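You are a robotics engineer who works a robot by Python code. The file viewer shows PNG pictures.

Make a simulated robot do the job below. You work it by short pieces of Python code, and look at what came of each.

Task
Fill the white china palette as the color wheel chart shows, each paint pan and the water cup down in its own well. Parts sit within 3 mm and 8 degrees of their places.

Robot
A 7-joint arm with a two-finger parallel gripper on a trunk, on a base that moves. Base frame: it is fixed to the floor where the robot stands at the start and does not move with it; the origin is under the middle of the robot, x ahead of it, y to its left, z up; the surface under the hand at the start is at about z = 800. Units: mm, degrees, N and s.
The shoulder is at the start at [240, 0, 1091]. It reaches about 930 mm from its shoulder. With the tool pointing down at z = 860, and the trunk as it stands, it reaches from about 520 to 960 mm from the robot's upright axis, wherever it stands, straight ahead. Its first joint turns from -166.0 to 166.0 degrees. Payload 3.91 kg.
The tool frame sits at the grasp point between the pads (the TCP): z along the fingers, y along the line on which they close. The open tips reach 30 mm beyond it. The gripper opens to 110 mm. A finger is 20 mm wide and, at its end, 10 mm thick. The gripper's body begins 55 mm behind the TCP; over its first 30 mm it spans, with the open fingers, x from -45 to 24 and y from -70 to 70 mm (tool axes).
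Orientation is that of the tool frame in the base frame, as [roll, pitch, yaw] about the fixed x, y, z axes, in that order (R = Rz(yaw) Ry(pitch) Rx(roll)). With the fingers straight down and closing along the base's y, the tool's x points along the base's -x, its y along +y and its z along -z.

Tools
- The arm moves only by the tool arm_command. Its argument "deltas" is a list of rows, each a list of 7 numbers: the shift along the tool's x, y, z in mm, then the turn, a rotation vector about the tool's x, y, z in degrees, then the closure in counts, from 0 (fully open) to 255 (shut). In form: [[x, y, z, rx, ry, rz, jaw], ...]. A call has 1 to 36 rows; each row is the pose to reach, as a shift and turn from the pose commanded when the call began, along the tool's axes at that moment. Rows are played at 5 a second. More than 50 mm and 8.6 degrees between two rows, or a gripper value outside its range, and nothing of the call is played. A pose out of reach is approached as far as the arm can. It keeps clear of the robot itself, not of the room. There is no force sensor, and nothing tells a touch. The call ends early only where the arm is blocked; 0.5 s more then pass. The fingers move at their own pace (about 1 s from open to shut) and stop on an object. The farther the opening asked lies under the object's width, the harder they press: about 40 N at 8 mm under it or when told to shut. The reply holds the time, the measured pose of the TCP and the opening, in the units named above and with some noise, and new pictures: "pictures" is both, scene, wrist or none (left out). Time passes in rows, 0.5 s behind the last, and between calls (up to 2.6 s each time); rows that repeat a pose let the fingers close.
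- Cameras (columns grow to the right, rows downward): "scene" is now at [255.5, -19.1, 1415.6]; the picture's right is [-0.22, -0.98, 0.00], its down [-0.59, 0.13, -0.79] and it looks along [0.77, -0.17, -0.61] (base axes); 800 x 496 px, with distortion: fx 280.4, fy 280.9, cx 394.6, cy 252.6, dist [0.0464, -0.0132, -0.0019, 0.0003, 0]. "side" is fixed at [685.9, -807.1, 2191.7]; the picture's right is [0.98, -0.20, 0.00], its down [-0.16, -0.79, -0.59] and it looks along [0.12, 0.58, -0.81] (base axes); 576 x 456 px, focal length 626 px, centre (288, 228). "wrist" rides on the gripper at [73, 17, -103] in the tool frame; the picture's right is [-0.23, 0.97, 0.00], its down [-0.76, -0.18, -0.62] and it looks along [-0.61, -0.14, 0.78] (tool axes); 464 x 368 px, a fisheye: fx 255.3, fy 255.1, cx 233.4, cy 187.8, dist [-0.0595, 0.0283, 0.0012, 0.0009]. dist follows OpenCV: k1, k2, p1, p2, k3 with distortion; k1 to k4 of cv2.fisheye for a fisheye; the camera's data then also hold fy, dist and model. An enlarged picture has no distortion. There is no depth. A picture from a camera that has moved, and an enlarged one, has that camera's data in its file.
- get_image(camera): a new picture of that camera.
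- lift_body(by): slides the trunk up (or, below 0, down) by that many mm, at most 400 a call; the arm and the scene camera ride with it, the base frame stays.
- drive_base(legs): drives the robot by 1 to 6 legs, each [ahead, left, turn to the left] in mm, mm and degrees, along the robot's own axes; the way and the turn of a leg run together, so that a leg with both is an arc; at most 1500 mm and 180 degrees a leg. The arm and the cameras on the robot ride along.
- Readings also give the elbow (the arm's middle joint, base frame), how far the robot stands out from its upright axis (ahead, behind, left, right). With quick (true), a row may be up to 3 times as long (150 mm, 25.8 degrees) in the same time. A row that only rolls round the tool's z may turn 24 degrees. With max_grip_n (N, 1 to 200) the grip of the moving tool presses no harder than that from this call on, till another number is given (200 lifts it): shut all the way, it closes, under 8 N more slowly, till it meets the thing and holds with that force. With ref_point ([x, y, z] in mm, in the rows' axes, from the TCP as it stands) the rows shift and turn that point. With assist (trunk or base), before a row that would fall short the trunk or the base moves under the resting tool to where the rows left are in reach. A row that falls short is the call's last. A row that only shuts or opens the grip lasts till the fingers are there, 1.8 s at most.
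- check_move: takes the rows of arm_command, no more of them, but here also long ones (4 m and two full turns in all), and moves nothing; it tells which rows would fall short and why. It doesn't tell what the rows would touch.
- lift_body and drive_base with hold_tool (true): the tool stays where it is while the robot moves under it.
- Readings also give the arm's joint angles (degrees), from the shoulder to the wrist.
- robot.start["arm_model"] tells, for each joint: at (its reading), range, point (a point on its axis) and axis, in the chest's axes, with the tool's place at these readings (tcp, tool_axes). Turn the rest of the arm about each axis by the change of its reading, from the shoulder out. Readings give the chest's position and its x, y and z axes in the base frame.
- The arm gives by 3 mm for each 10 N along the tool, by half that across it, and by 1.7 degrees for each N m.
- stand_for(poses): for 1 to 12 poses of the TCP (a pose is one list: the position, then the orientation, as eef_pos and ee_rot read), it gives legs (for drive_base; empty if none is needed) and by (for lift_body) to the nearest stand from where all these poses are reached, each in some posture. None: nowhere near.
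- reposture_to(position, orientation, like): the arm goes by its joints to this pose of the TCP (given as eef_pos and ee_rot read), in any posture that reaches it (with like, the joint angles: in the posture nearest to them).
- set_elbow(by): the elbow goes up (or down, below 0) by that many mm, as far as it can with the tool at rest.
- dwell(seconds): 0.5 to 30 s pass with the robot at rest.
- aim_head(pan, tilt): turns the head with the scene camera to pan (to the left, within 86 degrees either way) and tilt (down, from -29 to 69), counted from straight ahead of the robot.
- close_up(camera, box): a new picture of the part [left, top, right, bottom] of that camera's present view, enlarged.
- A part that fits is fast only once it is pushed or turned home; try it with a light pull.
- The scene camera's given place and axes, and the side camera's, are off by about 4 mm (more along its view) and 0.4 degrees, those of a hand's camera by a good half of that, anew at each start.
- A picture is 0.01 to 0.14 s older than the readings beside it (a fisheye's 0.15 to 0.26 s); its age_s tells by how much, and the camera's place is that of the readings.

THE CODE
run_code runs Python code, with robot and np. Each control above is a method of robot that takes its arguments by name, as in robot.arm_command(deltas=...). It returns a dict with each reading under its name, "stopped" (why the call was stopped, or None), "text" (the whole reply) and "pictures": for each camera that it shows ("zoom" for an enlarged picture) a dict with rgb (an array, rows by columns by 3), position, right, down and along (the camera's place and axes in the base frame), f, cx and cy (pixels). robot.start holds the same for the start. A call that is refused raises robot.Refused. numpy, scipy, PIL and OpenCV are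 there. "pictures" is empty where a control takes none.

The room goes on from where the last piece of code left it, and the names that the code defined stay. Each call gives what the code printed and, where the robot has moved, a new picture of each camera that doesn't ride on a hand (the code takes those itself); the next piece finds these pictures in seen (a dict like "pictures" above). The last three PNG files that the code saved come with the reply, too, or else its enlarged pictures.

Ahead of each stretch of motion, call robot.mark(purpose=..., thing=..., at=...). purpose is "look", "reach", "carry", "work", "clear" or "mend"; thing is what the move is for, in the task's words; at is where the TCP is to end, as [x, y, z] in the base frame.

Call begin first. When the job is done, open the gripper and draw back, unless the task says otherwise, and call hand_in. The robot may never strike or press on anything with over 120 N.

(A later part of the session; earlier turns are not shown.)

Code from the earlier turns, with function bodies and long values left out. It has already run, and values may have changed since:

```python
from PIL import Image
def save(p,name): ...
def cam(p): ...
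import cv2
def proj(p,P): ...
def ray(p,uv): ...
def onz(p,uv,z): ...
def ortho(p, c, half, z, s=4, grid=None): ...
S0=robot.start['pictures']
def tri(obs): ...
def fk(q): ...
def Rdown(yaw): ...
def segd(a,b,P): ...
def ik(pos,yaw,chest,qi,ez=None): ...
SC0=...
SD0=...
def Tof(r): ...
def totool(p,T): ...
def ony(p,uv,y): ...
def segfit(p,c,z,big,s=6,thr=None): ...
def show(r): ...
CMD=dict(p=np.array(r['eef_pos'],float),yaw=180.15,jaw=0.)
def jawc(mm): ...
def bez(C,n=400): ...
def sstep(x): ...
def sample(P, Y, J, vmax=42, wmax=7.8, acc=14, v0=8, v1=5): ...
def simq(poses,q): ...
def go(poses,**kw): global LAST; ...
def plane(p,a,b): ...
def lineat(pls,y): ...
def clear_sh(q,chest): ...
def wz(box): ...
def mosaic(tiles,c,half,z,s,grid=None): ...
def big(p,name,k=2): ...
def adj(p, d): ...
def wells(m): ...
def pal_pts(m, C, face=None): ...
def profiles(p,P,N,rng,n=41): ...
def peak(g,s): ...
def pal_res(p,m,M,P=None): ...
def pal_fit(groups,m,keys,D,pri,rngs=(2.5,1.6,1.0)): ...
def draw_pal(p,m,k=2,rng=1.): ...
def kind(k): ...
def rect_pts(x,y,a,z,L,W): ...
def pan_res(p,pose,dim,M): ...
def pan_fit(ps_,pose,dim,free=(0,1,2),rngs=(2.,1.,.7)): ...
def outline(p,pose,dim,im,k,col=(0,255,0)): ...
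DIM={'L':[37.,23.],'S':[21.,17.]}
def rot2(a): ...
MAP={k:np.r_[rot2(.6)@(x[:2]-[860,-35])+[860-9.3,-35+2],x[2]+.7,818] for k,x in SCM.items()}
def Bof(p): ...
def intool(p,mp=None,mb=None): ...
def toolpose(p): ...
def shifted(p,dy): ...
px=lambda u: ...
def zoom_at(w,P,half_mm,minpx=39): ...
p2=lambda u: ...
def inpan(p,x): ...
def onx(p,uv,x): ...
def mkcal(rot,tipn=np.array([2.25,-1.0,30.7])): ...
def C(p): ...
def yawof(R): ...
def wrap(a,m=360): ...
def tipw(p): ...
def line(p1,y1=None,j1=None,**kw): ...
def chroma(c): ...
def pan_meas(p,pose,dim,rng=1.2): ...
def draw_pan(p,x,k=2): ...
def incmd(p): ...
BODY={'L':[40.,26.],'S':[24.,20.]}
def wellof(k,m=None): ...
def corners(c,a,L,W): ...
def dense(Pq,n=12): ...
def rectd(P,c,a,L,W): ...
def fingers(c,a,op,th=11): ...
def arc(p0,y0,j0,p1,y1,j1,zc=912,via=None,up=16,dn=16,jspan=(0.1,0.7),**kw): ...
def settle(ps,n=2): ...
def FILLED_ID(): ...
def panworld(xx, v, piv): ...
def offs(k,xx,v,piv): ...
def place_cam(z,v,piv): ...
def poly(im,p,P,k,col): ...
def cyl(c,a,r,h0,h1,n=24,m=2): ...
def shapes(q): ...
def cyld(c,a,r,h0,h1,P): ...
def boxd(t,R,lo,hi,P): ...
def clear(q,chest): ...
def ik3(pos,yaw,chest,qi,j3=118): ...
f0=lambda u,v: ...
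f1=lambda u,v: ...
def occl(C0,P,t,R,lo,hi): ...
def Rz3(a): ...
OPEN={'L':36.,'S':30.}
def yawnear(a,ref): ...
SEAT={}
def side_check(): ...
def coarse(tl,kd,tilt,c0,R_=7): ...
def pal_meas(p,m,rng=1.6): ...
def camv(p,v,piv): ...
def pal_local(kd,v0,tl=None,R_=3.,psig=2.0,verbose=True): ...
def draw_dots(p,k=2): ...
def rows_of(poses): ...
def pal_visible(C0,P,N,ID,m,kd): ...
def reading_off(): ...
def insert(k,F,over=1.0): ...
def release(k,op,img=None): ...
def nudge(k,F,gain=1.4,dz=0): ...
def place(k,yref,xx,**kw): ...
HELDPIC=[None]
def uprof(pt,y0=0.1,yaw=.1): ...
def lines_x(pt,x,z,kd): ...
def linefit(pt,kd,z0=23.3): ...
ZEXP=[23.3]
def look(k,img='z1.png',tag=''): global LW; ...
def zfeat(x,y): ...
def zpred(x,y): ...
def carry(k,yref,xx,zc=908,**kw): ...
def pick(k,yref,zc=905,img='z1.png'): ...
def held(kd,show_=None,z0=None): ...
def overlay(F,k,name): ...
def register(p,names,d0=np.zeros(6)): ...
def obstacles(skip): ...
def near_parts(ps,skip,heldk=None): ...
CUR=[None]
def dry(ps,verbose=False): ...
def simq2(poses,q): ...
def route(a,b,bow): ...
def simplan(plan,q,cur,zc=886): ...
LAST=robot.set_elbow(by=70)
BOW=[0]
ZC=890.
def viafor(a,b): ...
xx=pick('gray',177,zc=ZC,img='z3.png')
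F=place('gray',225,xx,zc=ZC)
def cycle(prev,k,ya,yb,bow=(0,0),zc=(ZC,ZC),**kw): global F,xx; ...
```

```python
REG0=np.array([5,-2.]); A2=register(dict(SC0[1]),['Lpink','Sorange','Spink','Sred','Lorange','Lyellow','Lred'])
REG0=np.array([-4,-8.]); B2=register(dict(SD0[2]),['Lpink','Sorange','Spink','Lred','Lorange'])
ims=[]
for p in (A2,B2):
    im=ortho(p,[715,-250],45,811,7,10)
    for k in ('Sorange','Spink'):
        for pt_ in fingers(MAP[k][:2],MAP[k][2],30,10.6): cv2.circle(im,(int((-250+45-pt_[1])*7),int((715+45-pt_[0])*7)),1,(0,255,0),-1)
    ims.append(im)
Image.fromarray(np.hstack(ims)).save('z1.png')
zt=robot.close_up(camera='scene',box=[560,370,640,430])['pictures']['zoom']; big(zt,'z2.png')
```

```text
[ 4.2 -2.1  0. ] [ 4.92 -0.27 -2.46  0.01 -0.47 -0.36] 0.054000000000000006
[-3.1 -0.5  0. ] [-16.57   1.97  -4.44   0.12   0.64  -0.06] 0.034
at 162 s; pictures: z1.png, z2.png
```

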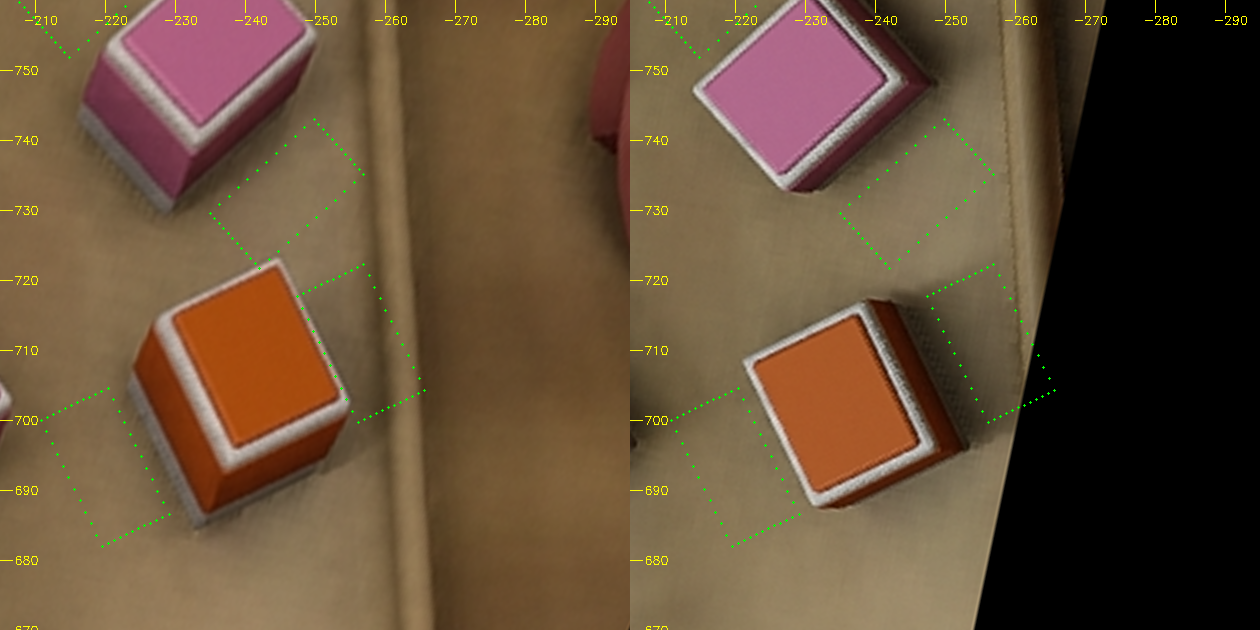

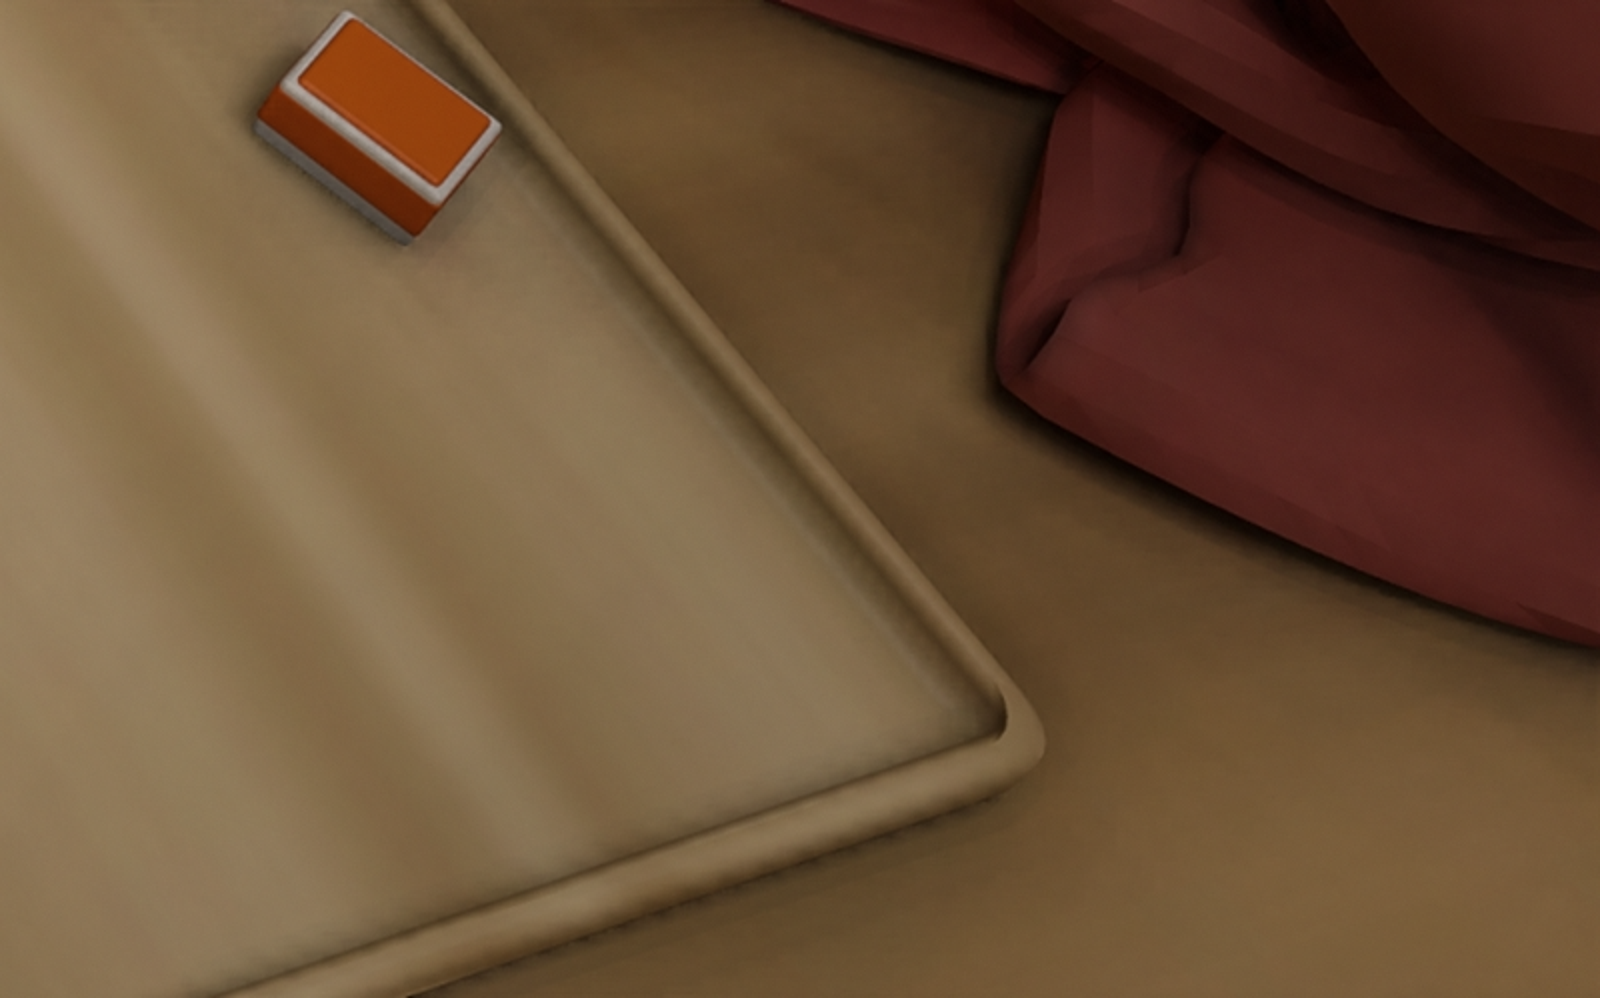

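```python
OPEN['S']=29.; ZT=843.8
cycle('Lpink','Sorange',206,315,zc=(ZC,ZC+3))
ZT=843.0
```

```text
n 1 stop None t 163.1 err [-0.6  0.4  1.2] rot [179.9, 0.5, -134.7] cmdyaw 225.6 open 35.1 q [-42. 105. 118. 114.  87.  59.  67.] elb [701.9, 501.4, 1235.6] ch [318.0, 289.1, 1160.0] clr 76.0
  palette: hand off [-0.69 -0.74  0.22  0.36 -0.28 -0.24] n 179 score 0.47 base 0.2 2nd 0.77
  held [-2.34 -0.13 -0.22 22.81] 36 0.55 | to go [ 0.93  0.16 -0.44] -0.11 | readings [-0.3 -0.6  0.6] [ 0.41 -0.3  -0.24]
dry: n 17 chart 76.0 shelf 109 qend [ 26.  93. 111.  76.  81.  70.  54.] every row is in reach
  parts (np.float64(18.0), array([770., -28., 890.]))
n 18 stop None t 167.1 err [ 1.   1.1 -0.8] rot [179.9, -0.1, -154.1] cmdyaw 205.8 open 29.2 q [ 26.  92. 111.  76.  82.  71.  54.] elb [727.9, 105.2, 1158.4] ch [318.0, 289.2, 1160.0] clr 73.0
  before closing [ 1.5  0.3 -1.7] dz 0.6
n 1 stop None t 168.3 err [ 1.1  1.1 -0.6] rot [179.9, 0.0, -154.1] cmdyaw 205.8 open 19.1 q [ 26.  93. 111.  76.  82.  71.  54.] elb [727.9, 105.2, 1158.4] ch [318.0, 289.2, 1160.0] clr 73.0
  held Sorange [ 0.1  0.1  0.1 23.6] n 36 0.63 expected z 23.7
dry: n 22 chart 76.0 shelf 105 qend [-52. 108. 121. 108.  79.  56.  -3.] every row is in reach
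  parts (np.float64(9.2), array([885., 344., 855.]))
n 22 stop None t 172.8 err [1.7 1.2 0.4] rot [-179.4, 0.0, -44.6] cmdyaw 315.4 open 19.1 q [-52. 107. 119. 108.  82.  58.  -4.] elb [655.3, 547.8, 1246.3] ch [318.1, 289.1, 1160.3] clr 76.0
  palette: hand off [ 1.45  0.18  1.26  0.49 -0.42 -0.05] n 436 score 0.47 base 0.23 2nd 0.68
  held [ 0.4   0.1   0.1  23.02] 36 0.7 | to go [ -1.64   0.46 -10.6 ] 0.2 | readings [1.7 0.3 0.2] [ 0.5  -0.41 -0.04]
n 6 stop None t 174.1 err [1.3 1.4 3.2] rot [-179.6, 0.0, -44.4] cmdyaw 315.6 open 19.1 q [-52. 106. 120. 108.  82.  58.  -4.] elb [654.3, 550.2, 1238.5] ch [317.7, 289.3, 1160.4] clr 70.0
  palette: hand off [ 0.77 -0.21  3.01  0.17 -0.23 -0.17] n 417 score 0.46 base 0.23 2nd 0.7
  held [ 0.45  0.1   0.1  22.94] 36 0.69 | to go [ 0.63  0.4  -0.62] 0.12 | readings [1.5 0.3 2.8] [ 0.2  -0.22 -0.08]
at 174 s; pictures: scene, side, z2.png, z3.png, z1.png
```

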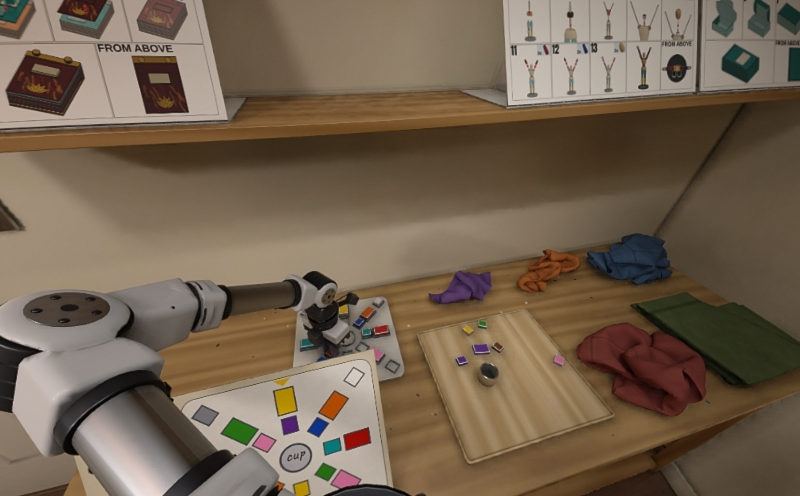

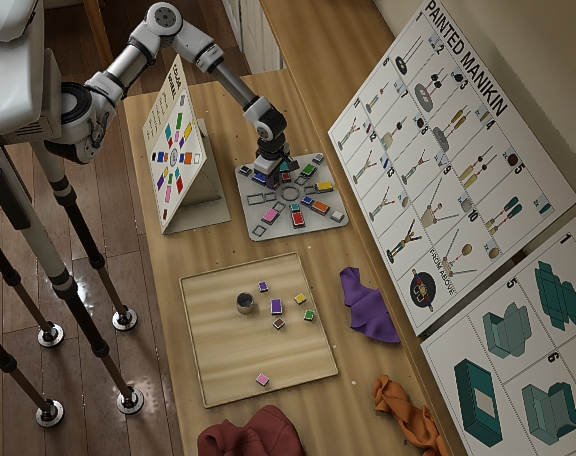

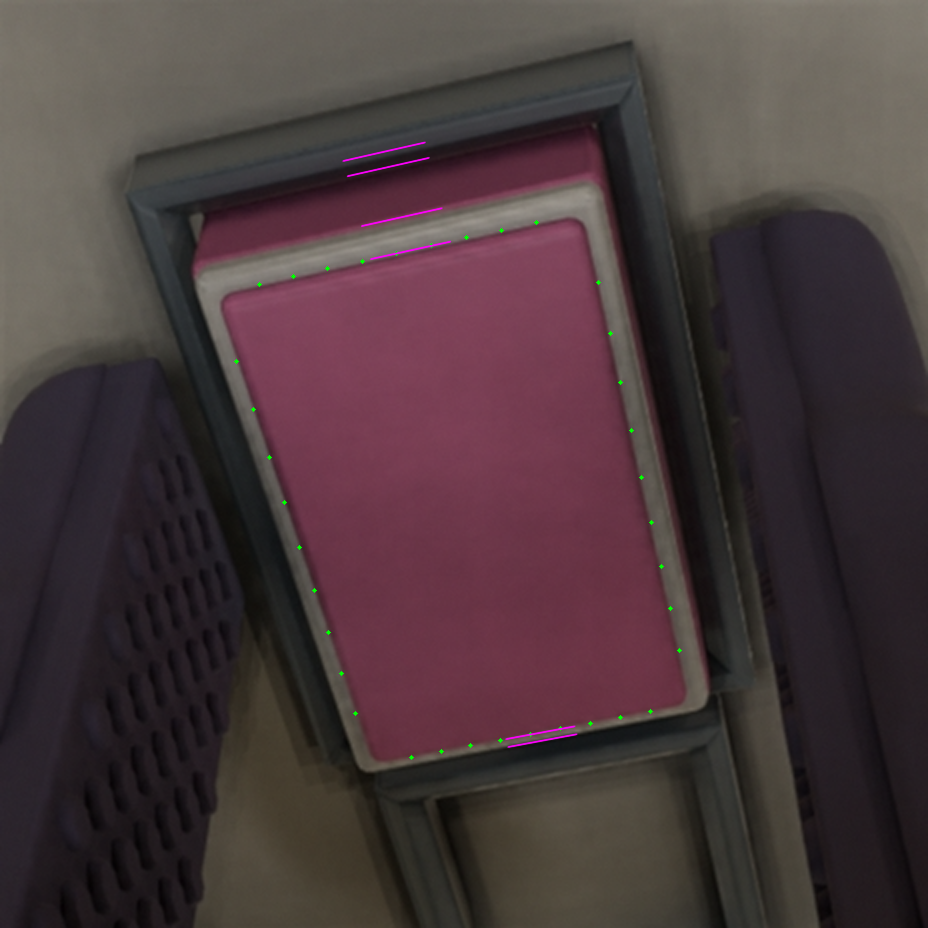

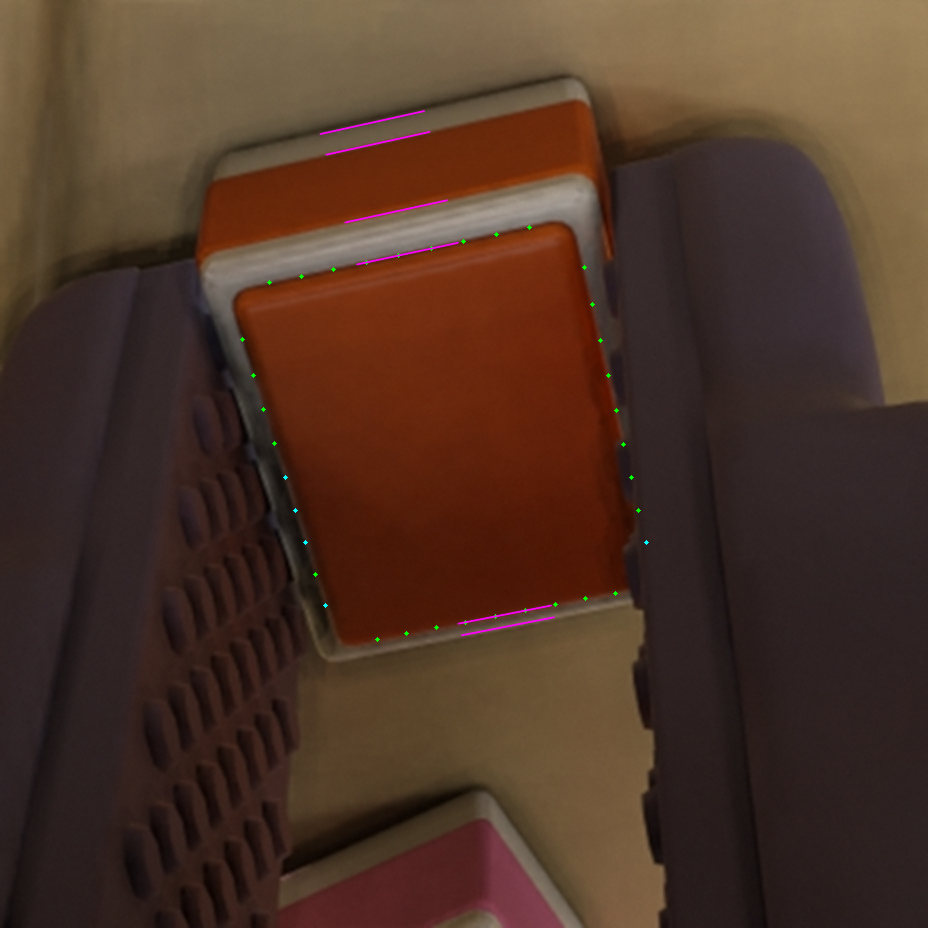

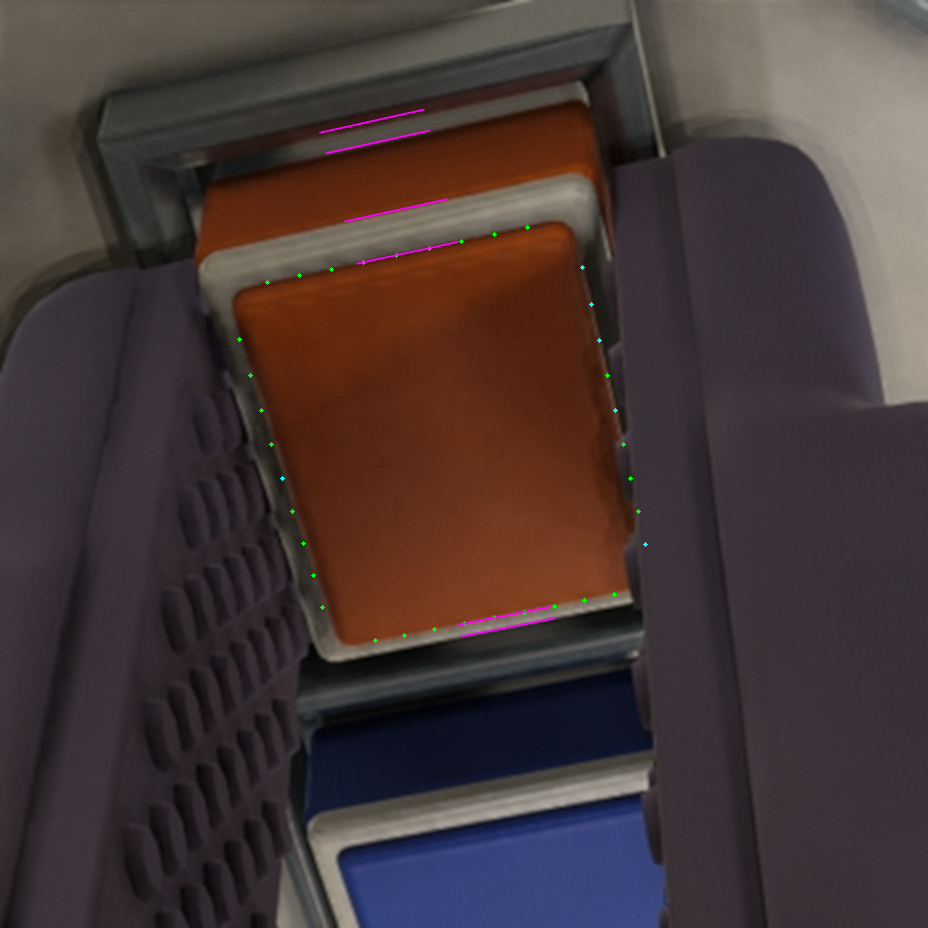

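```python
ZT=843.5
cycle('Sorange','Spink',312,225,zc=(ZC+2,ZC+2))
ZT=843.0
```

```text
n 1 stop None t 174.9 err [0.9 1.  0.6] rot [-179.6, 0.0, -44.4] cmdyaw 315.6 open 29.4 q [-52. 106. 120. 108.  83.  57.  -4.] elb [654.0, 553.2, 1239.5] ch [318.3, 289.4, 1160.1] clr 68.0
  palette: hand off [-1.25 -1.7   1.47  0.24 -0.26 -0.2 ] n 420 score 0.46 base 0.23 2nd 0.71
  held [ 0.9   1.07  0.09 21.32] 36 0.68 | to go [ 3.03  2.92 -0.69] 0.15 | readings [ 0.8  0.4 -0.2] [ 0.28 -0.25 -0.11]
SEAT?
at 175 s; pictures: scene, side, z2.png
```

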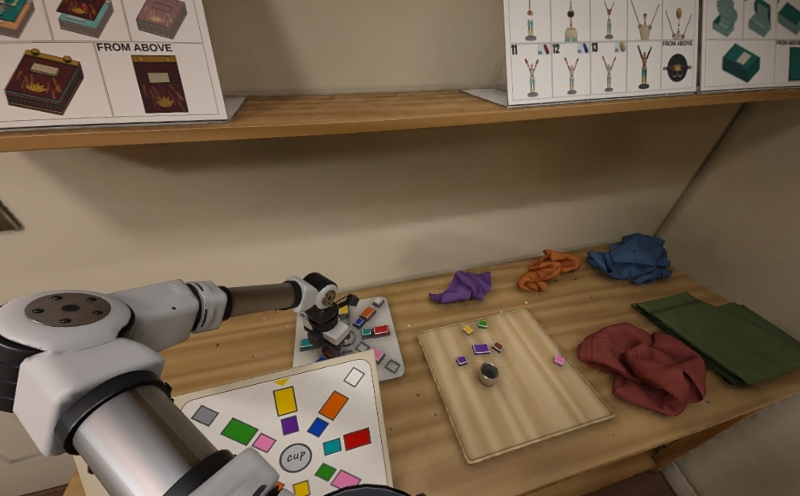

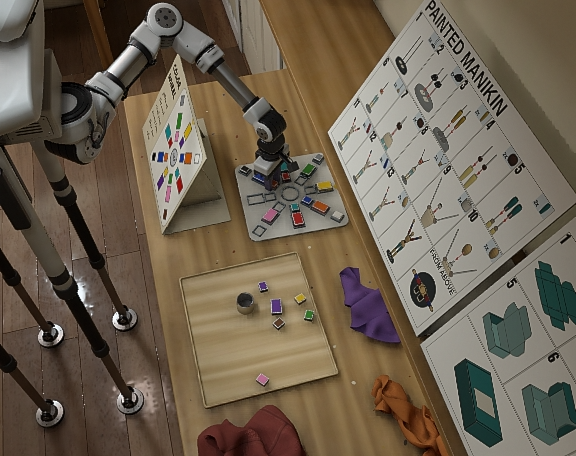

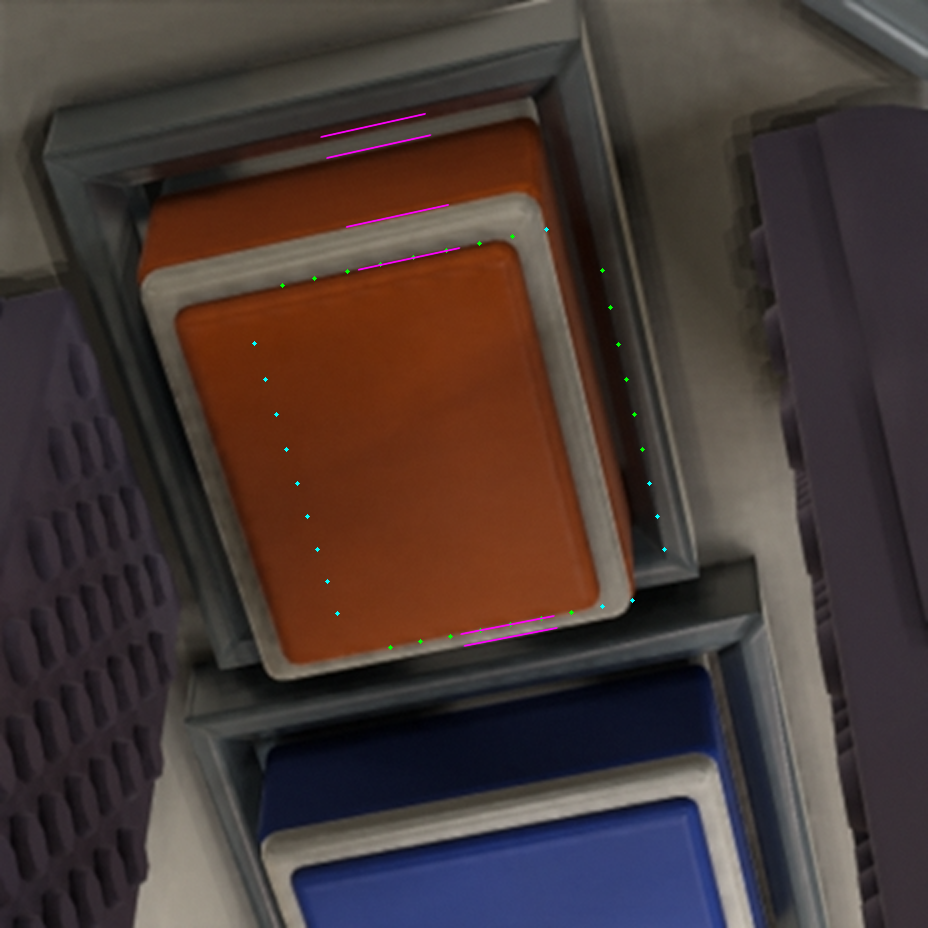

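```python
def _held(kd,show_=None,z0=None):
    z0=z0 or ZEXP[0]; z=wz([193,112,271,190]) if kd!='L' else wz([181,103,281,195]); pt=C(intool(z)); dim=DIM[kd]; HELDPIC[0]=pt
    (x_,z_),n,sc_=linefit(pt,kd,z0); x=np.array([x_,.1,.1,z_])
    if LAST['opening']>BODY[kd][1]+2:
        best=(x,0)
        for y0 in (0,-1.3,1.3,-2.6,2.6):
            y,m,e=pan_fit([pt],[x_,y0,0,z_],dim,free=(1,2),rngs=(1.,.7,.5))
            if m>best[1]: best=(y[:4],m)
        x=best[0]
    x=np.r_[x,dim]
    if show_:
        im=draw_pan(pt,x)
        for a in lines_x(pt,x_,z_,kd): poly(im,pt,np.array([[a,-2,24],[a,3,24.]]),2,(255,0,255))
        Image.fromarray(im).save(show_)
    return x,n*6,sc_
G=look('Sorange','z2.png',tag='free'); SEAT['Sorange']=(-G['d'],-G['da'])
assert np.linalg.norm(G['d'])<1.4
def fetch(k,ya,yb,bow=(0,0),zc=(ZC,ZC),**kw):
    global xx,F
    CUR[0]=k; BOW[0]=bow[0]; xx=pick(k,ya,zc=zc[0],img='z3.png')
    if xx is None: return
    if not (21<xx[3]<26.3 and abs(xx[3]-ZEXP[0])<1.6 and abs(xx[0])<3.5 and abs(LAST['opening']-(25.2 if kind(k)=='L' else 19.0))<.8): print('GRIP?'); return
    BOW[0]=bow[1]; F=place(k,yb,xx,zc=zc[1],**kw)
ZT=843.5
fetch('Spink',312,225,zc=(ZC+2,ZC+2))
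ZT=843.0
```

```text
palette: hand off [-1.24 -1.71  1.55  0.24 -0.25 -0.21] n 413 score 0.47 base 0.23 2nd 0.73
  held [ 0.9  -2.42 -0.11 21.32] 36 0.68 | to go [ 0.56  0.44 -0.79] -0.05 | readings [ 0.8  0.4 -0.2] [ 0.28 -0.25 -0.11]
dry: n 19 chart 73.0 shelf 105 qend [ 25.  94. 113.  71.  78.  69. -45.] every row is in reach
  parts (np.float64(7.9), array([883., 344., 853.]))
n 20 stop None t 179.5 err [ 1.8  0.7 -0.2] rot [-179.6, -0.1, -47.6] cmdyaw 312.1 open 29.0 q [ 25.  94. 113.  71.  79.  70. -46.] elb [733.3, 108.2, 1166.9] ch [318.0, 289.2, 1160.3] clr 75.0
  before closing [ 2.  -0.  -0.7] dz -0.6
n 1 stop None t 180.5 err [ 1.8  0.6 -0.1] rot [-179.6, -0.1, -47.6] cmdyaw 312.1 open 19.3 q [ 25.  94. 113.  71.  79.  70. -46.] elb [729.7, 110.8, 1169.7] ch [318.0, 289.2, 1160.3] clr 75.0
  held Spink [ 0.63  0.1   0.1  23.82] n 36 0.54 expected z 24.5
dry: n 22 chart 47.0 shelf 117 qend [-47.  97. 112.  89.  82.  68.  95.] every row is in reach
  parts (np.float64(8.6), array([968., 345., 861.]))
n 22 stop None t 185.0 err [2.3 0.9 0.6] rot [179.7, 0.4, -134.2] cmdyaw 225.4 open 19.2 q [-47.  97. 112.  89.  82.  68.  95.] elb [687.5, 530.5, 1190.1] ch [318.0, 289.2, 1160.3] clr 46.0
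  palette: hand off [ 1.68 -0.39  0.63  0.46 -0.12  0.24] n 346 score 0.48 base 0.25 2nd 0.7
  held [ 0.57  0.1   0.1  24.  ] 36 0.56 | to go [-1.72  0.77 -9.66] -0.09 | readings [2.5 0.3 0.1] [ 0.42 -0.13  0.37]
n 6 stop None t 186.3 err [ 1.  -0.3  1.9] rot [-179.8, 0.6, -134.7] cmdyaw 225.3 open 19.2 q [-47.  96. 113.  89.  83.  67.  95.] elb [685.7, 532.5, 1182.9] ch [317.9, 289.1, 1160.4] clr 41.0
  palette: hand off [ 0.73 -0.54  2.77  0.27 -0.48 -0.1 ] n 320 score 0.48 base 0.25 2nd 0.75
  held [ 1.37  0.1   0.1  22.69] 30 0.57 | to go [ 1.54  0.71 -2.15] 0.34 | readings [ 0.9 -0.2  1.8] [ 0.25 -0.48 -0.02]
at 186 s; pictures: scene, side, z2.png, z3.png, z1.png
```

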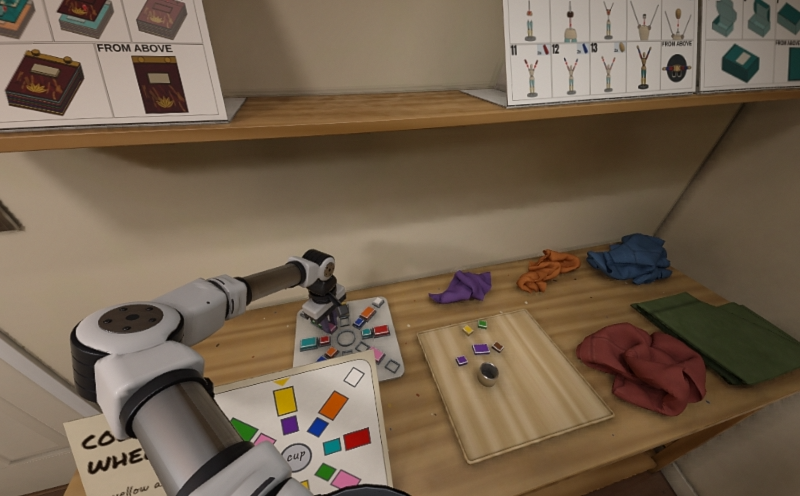

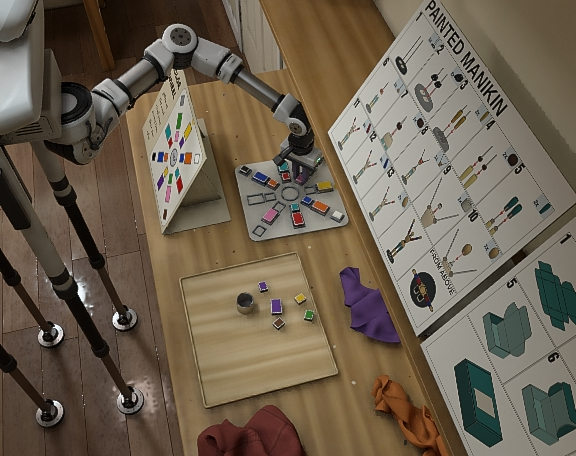

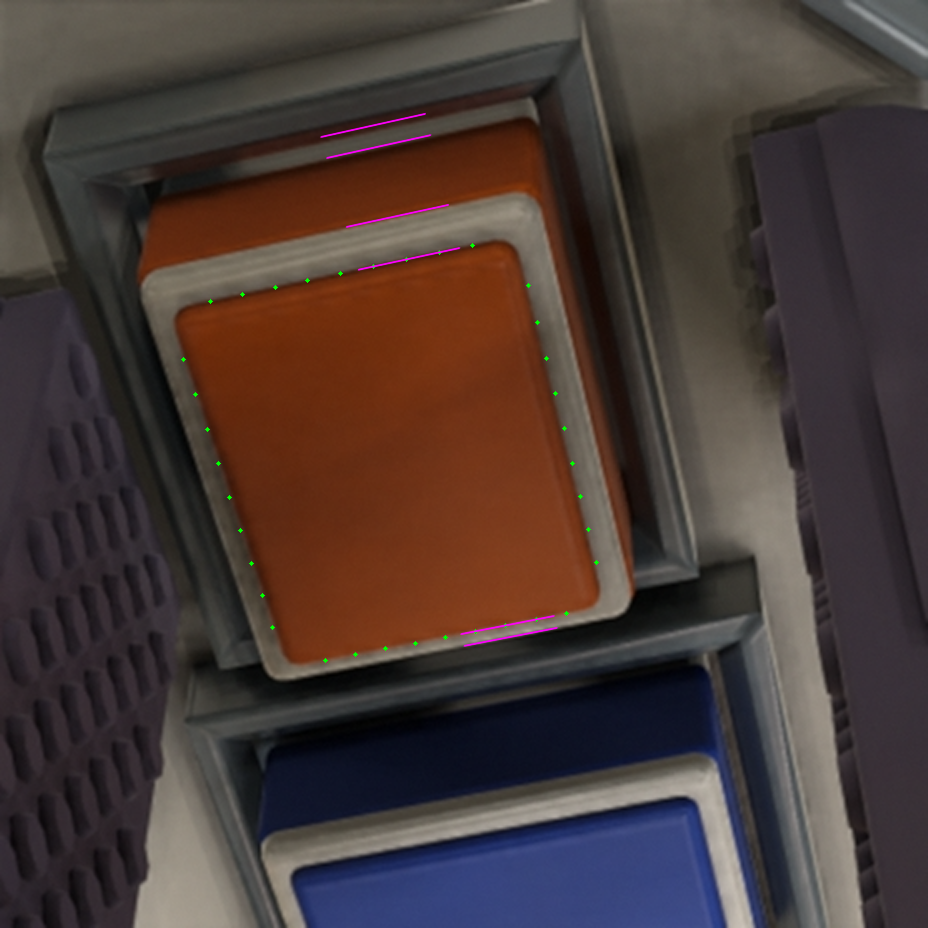

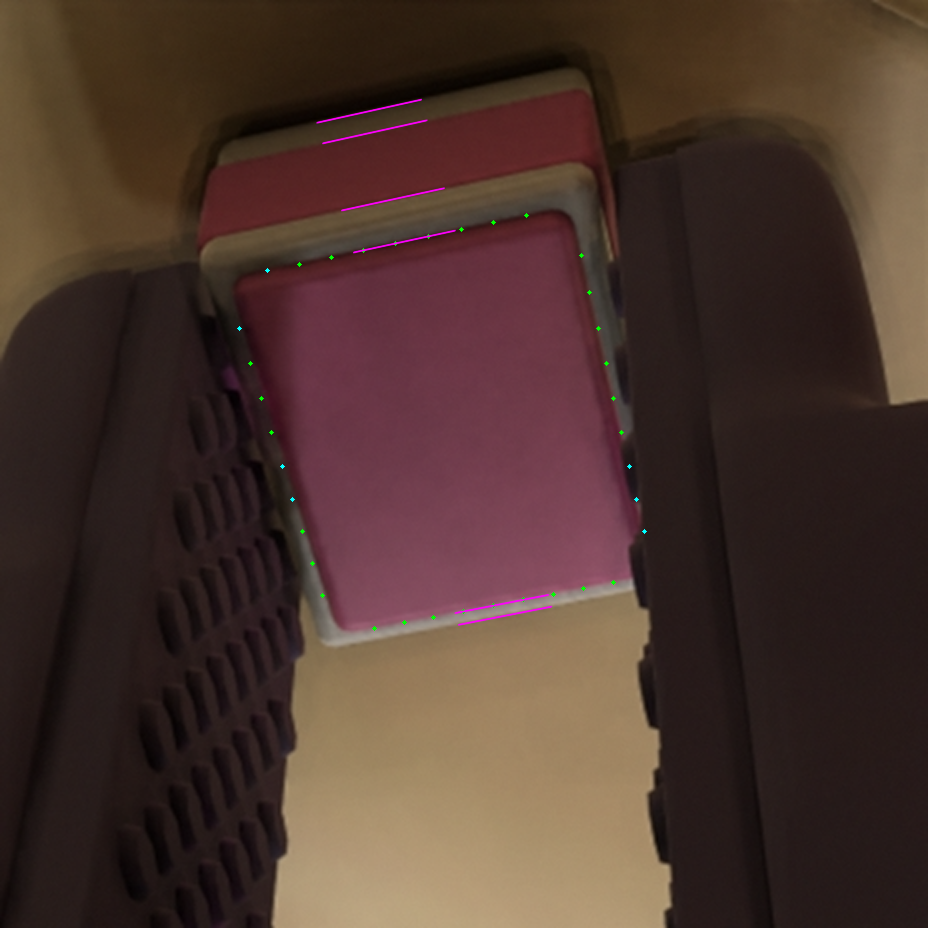

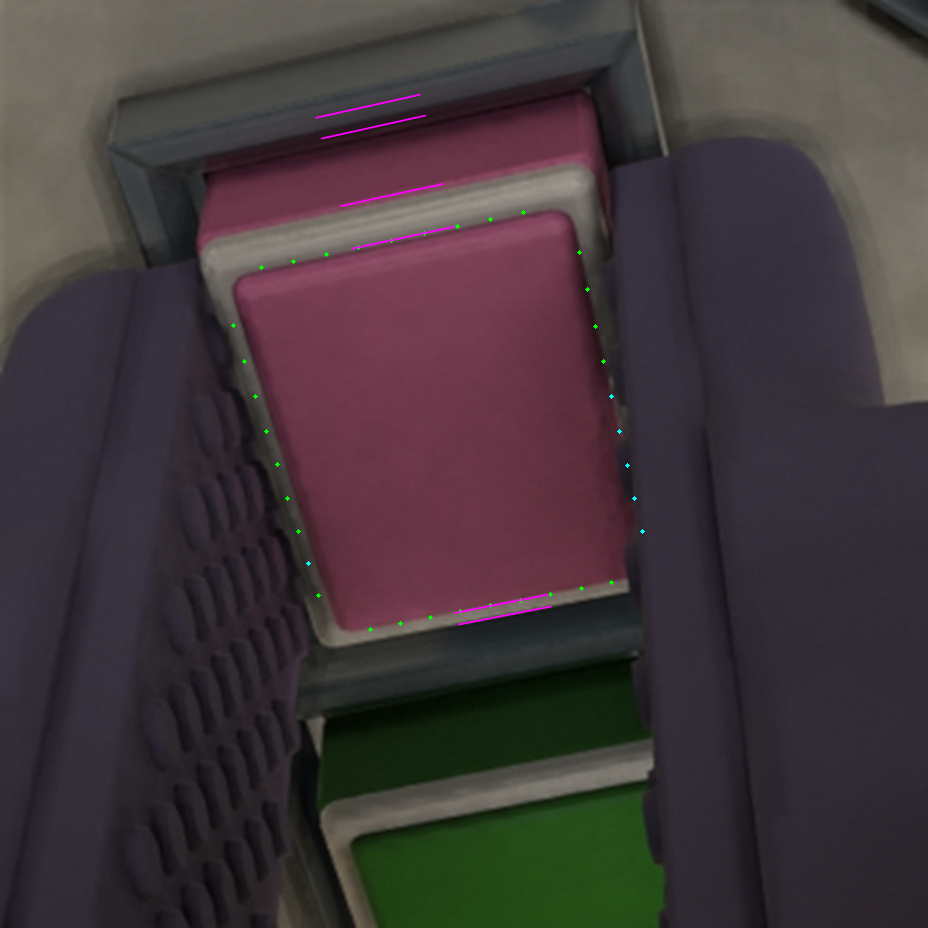

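```python
def insert(k,F,over=1.0):
    d=F['d'].copy(); v=F['v'][:2]; d[:2]+=.4*v
    ps=settle(line(CMD['p']+d-[0,0,over],CMD['yaw']+F['da']*.7,vmax=4,acc=3,v0=2.5,v1=2))
    go(ps); ZEXP[0]=F['xx'][3]; G=look(k,tag='in'); print('  with the hover pose of the pan:',offs(k,F['xx'],G['v'],G['piv'])[0].round(2)); return G
def cycle(prev,k,ya,yb,**kw):
    op=(35 if kind(prev)=='L' else 29) if kind(prev)!=kind(k) else OPEN[kind(k)]
    G=release(prev,op,'z2.png')
    if abs(G['d'][2])>1.6 or np.linalg.norm(G['d'][:2])>1.6: print('SEAT?'); return
    fetch(k,ya,yb,**kw)
cycle('Spink','Sgreen',244,225)
```

```text
n 1 stop None t 187.2 err [1.4 1.8 0.4] rot [179.6, 0.2, -134.7] cmdyaw 225.3 open 29.3 q [-47.  96. 113.  89.  83.  68.  95.] elb [686.6, 532.5, 1184.7] ch [318.0, 289.1, 1160.2] clr 41.0
  palette: hand off [-0.45  1.07  1.26  0.37  0.07 -0.05] n 331 score 0.49 base 0.26 2nd 0.79
  held [ 0.81 -1.74 -0.05 22.7 ] 30 0.57 | to go [ 0.98  0.01 -0.62] 0.13 | readings [1.4 0.6 0.6] [ 0.37  0.09 -0.01]
dry: n 16 chart 41.0 shelf 128 qend [  4.  92. 111.  74.  82.  71.  39.] every row is in reach
  parts (np.float64(5.1), array([966., 345., 851.]))
n 17 stop None t 190.8 err [ 0.8  1.7 -0.2] rot [-179.9, 0.1, -115.3] cmdyaw 244.5 open 29.3 q [  4.  93. 111.  74.  82.  71.  39.] elb [774.7, 232.5, 1160.2] ch [317.2, 289.6, 1157.6] clr 42.0
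  before closing [ 0.8  1.4 -1.2] dz 0.3
n 1 stop None t 192.0 err [-0.2  1.3 -0.7] rot [-180.0, 0.1, -115.3] cmdyaw 244.5 open 19.1 q [  4.  93. 111.  74.  81.  71.  39.] elb [775.1, 233.3, 1161.1] ch [317.2, 289.6, 1157.5] clr 43.0
  held Sgreen [ 0.8   0.1   0.1  23.71] n 36 0.73 expected z 23.3
dry: n 16 chart 47.0 shelf 126 qend [-46. 101. 113. 108.  86.  65.  76.] every row is in reach
  parts (np.float64(9.4), array([886., 262., 855.]))
n 16 stop None t 195.5 err [-1.2  0.8 -1.1] rot [-179.9, 0.2, -134.5] cmdyaw 225.4 open 19.1 q [-46. 101. 114. 108.  87.  64.  75.] elb [689.9, 520.7, 1211.6] ch [316.7, 289.7, 1159.1] clr 69.0
  palette: hand off [-1.49 -0.39 -0.99  0.04 -0.19 -0.02] n 259 score 0.5 base 0.19 2nd 0.93
  held [ 0.85  0.1   0.1  23.62] 36 0.74 | to go [ 1.53  0.82 -8.07] 0.17 | readings [-1.7  0.4 -0.7] [ 0.06 -0.23  0.07]
n 5 stop None t 196.6 err [-1.4  1.6 -0.3] rot [-180.0, 0.2, -134.6] cmdyaw 225.5 open 19.1 q [-46. 100. 114. 108.  88.  64.  75.] elb [689.1, 522.8, 1208.7] ch [316.6, 289.7, 1159.1] clr 63.0
  palette: hand off [-1.06 -0.14  0.88  0.07 -0.15 -0.18] n 254 score 0.5 base 0.19 2nd 0.83
  held [ 0.81  0.1   0.1  23.7 ] 36 0.74 | to go [ 0.14 -0.12 -0.5 ] 0.21 | readings [-1.2  1.  -0.7] [ 0.11 -0.15 -0.1 ]
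  with the hover pose of the pan: [ 0.16 -0.1  -0.57]
at 197 s; pictures: scene, side, z2.png, z3.png, z1.png
```

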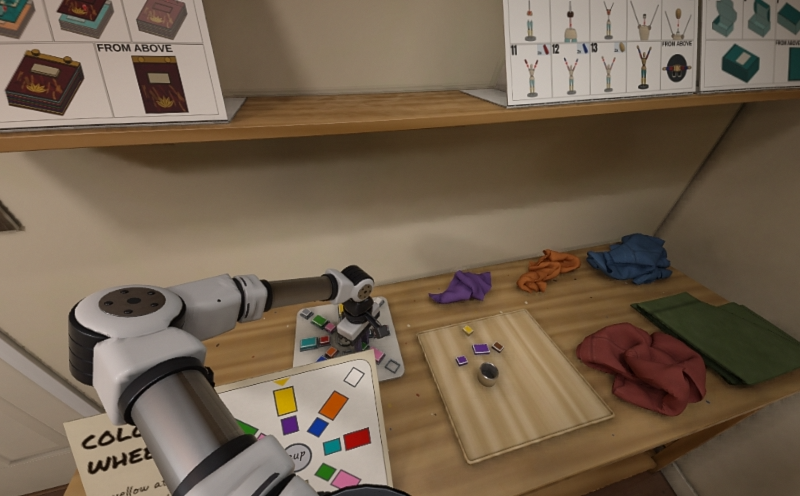

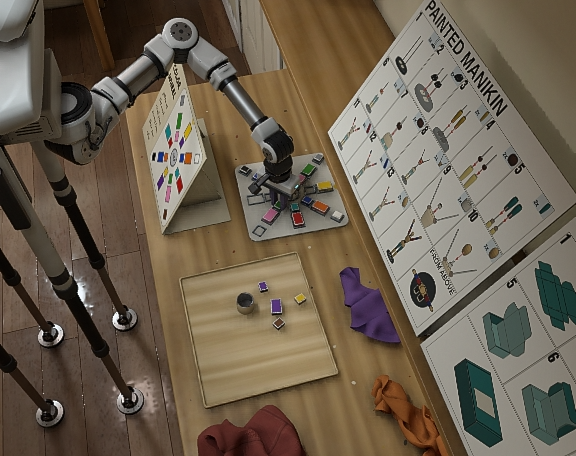

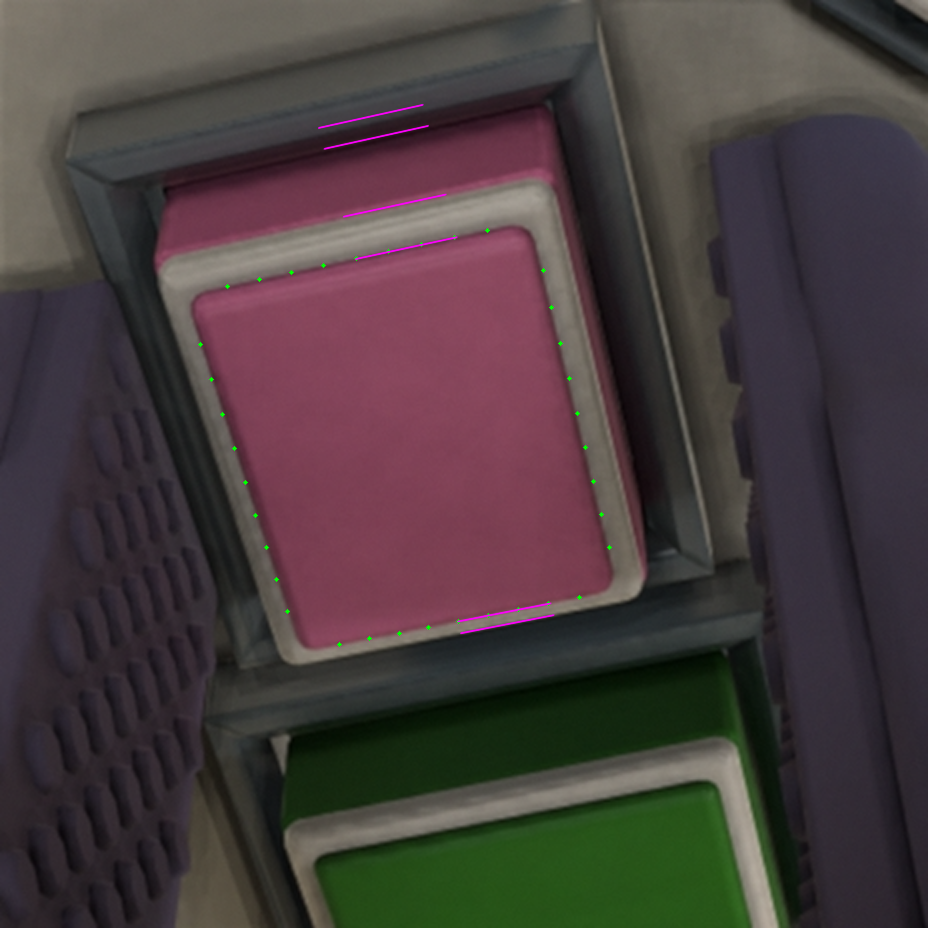

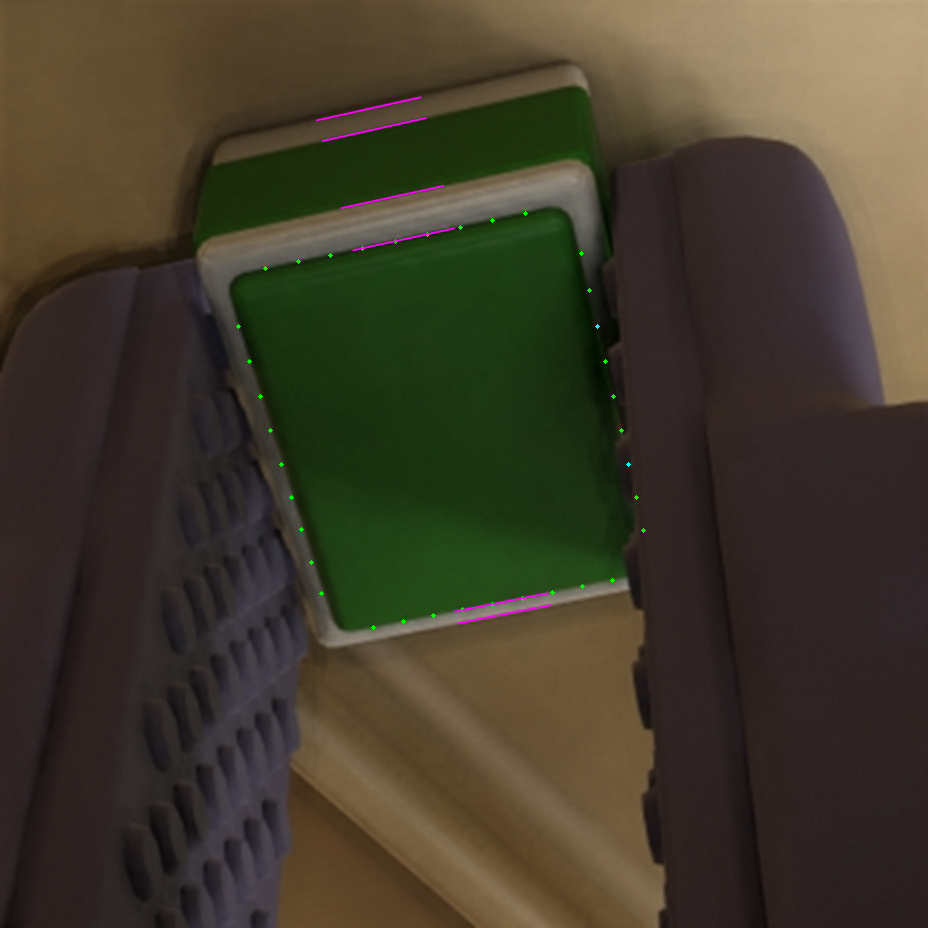

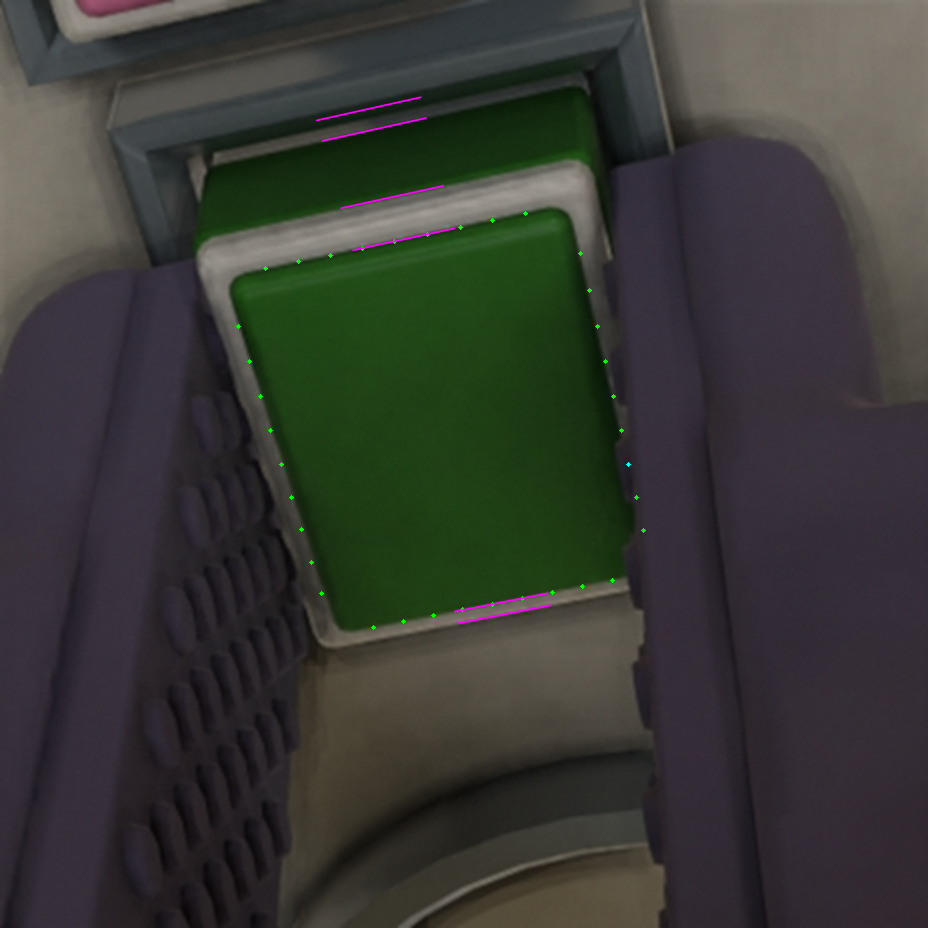

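```python
zs_=robot.close_up(camera='side',box=[150,140,246,236])['pictures']['zoom']; big(zs_,'z1.png'); print(zs_['rgb'].shape)
sd0=S0['side']
base=onz(sd0,[217.0,198.5],803); print(base)
n=np.array([-.055,1,0]); n/=np.linalg.norm(n)
for uv in ([217,198.5],[207,182],[198.5,167.5]):
    d=ray(sd0,np.array(uv,float)); t=((base-sd0['position'])@n)/(d@n); print(uv,(sd0['position']+d*t).round())
im=cv2.resize(zs_['rgb'],None,fx=2,fy=2,interpolation=cv2.INTER_CUBIC); poly(im,zs_,np.array([base,[665,330,1000],[730,330,805]]),2,(0,255,0)); Image.fromarray(im).save('z1.png')
```

```text
(456, 576, 3)
[715.72508003 333.19320021 803.        ]
[217, 198.5] [716. 333. 803.]
[207, 182] [695. 332. 881.]
[198.5, 167.5] [679. 331. 945.]
at 197 s; pictures: z1.png
```

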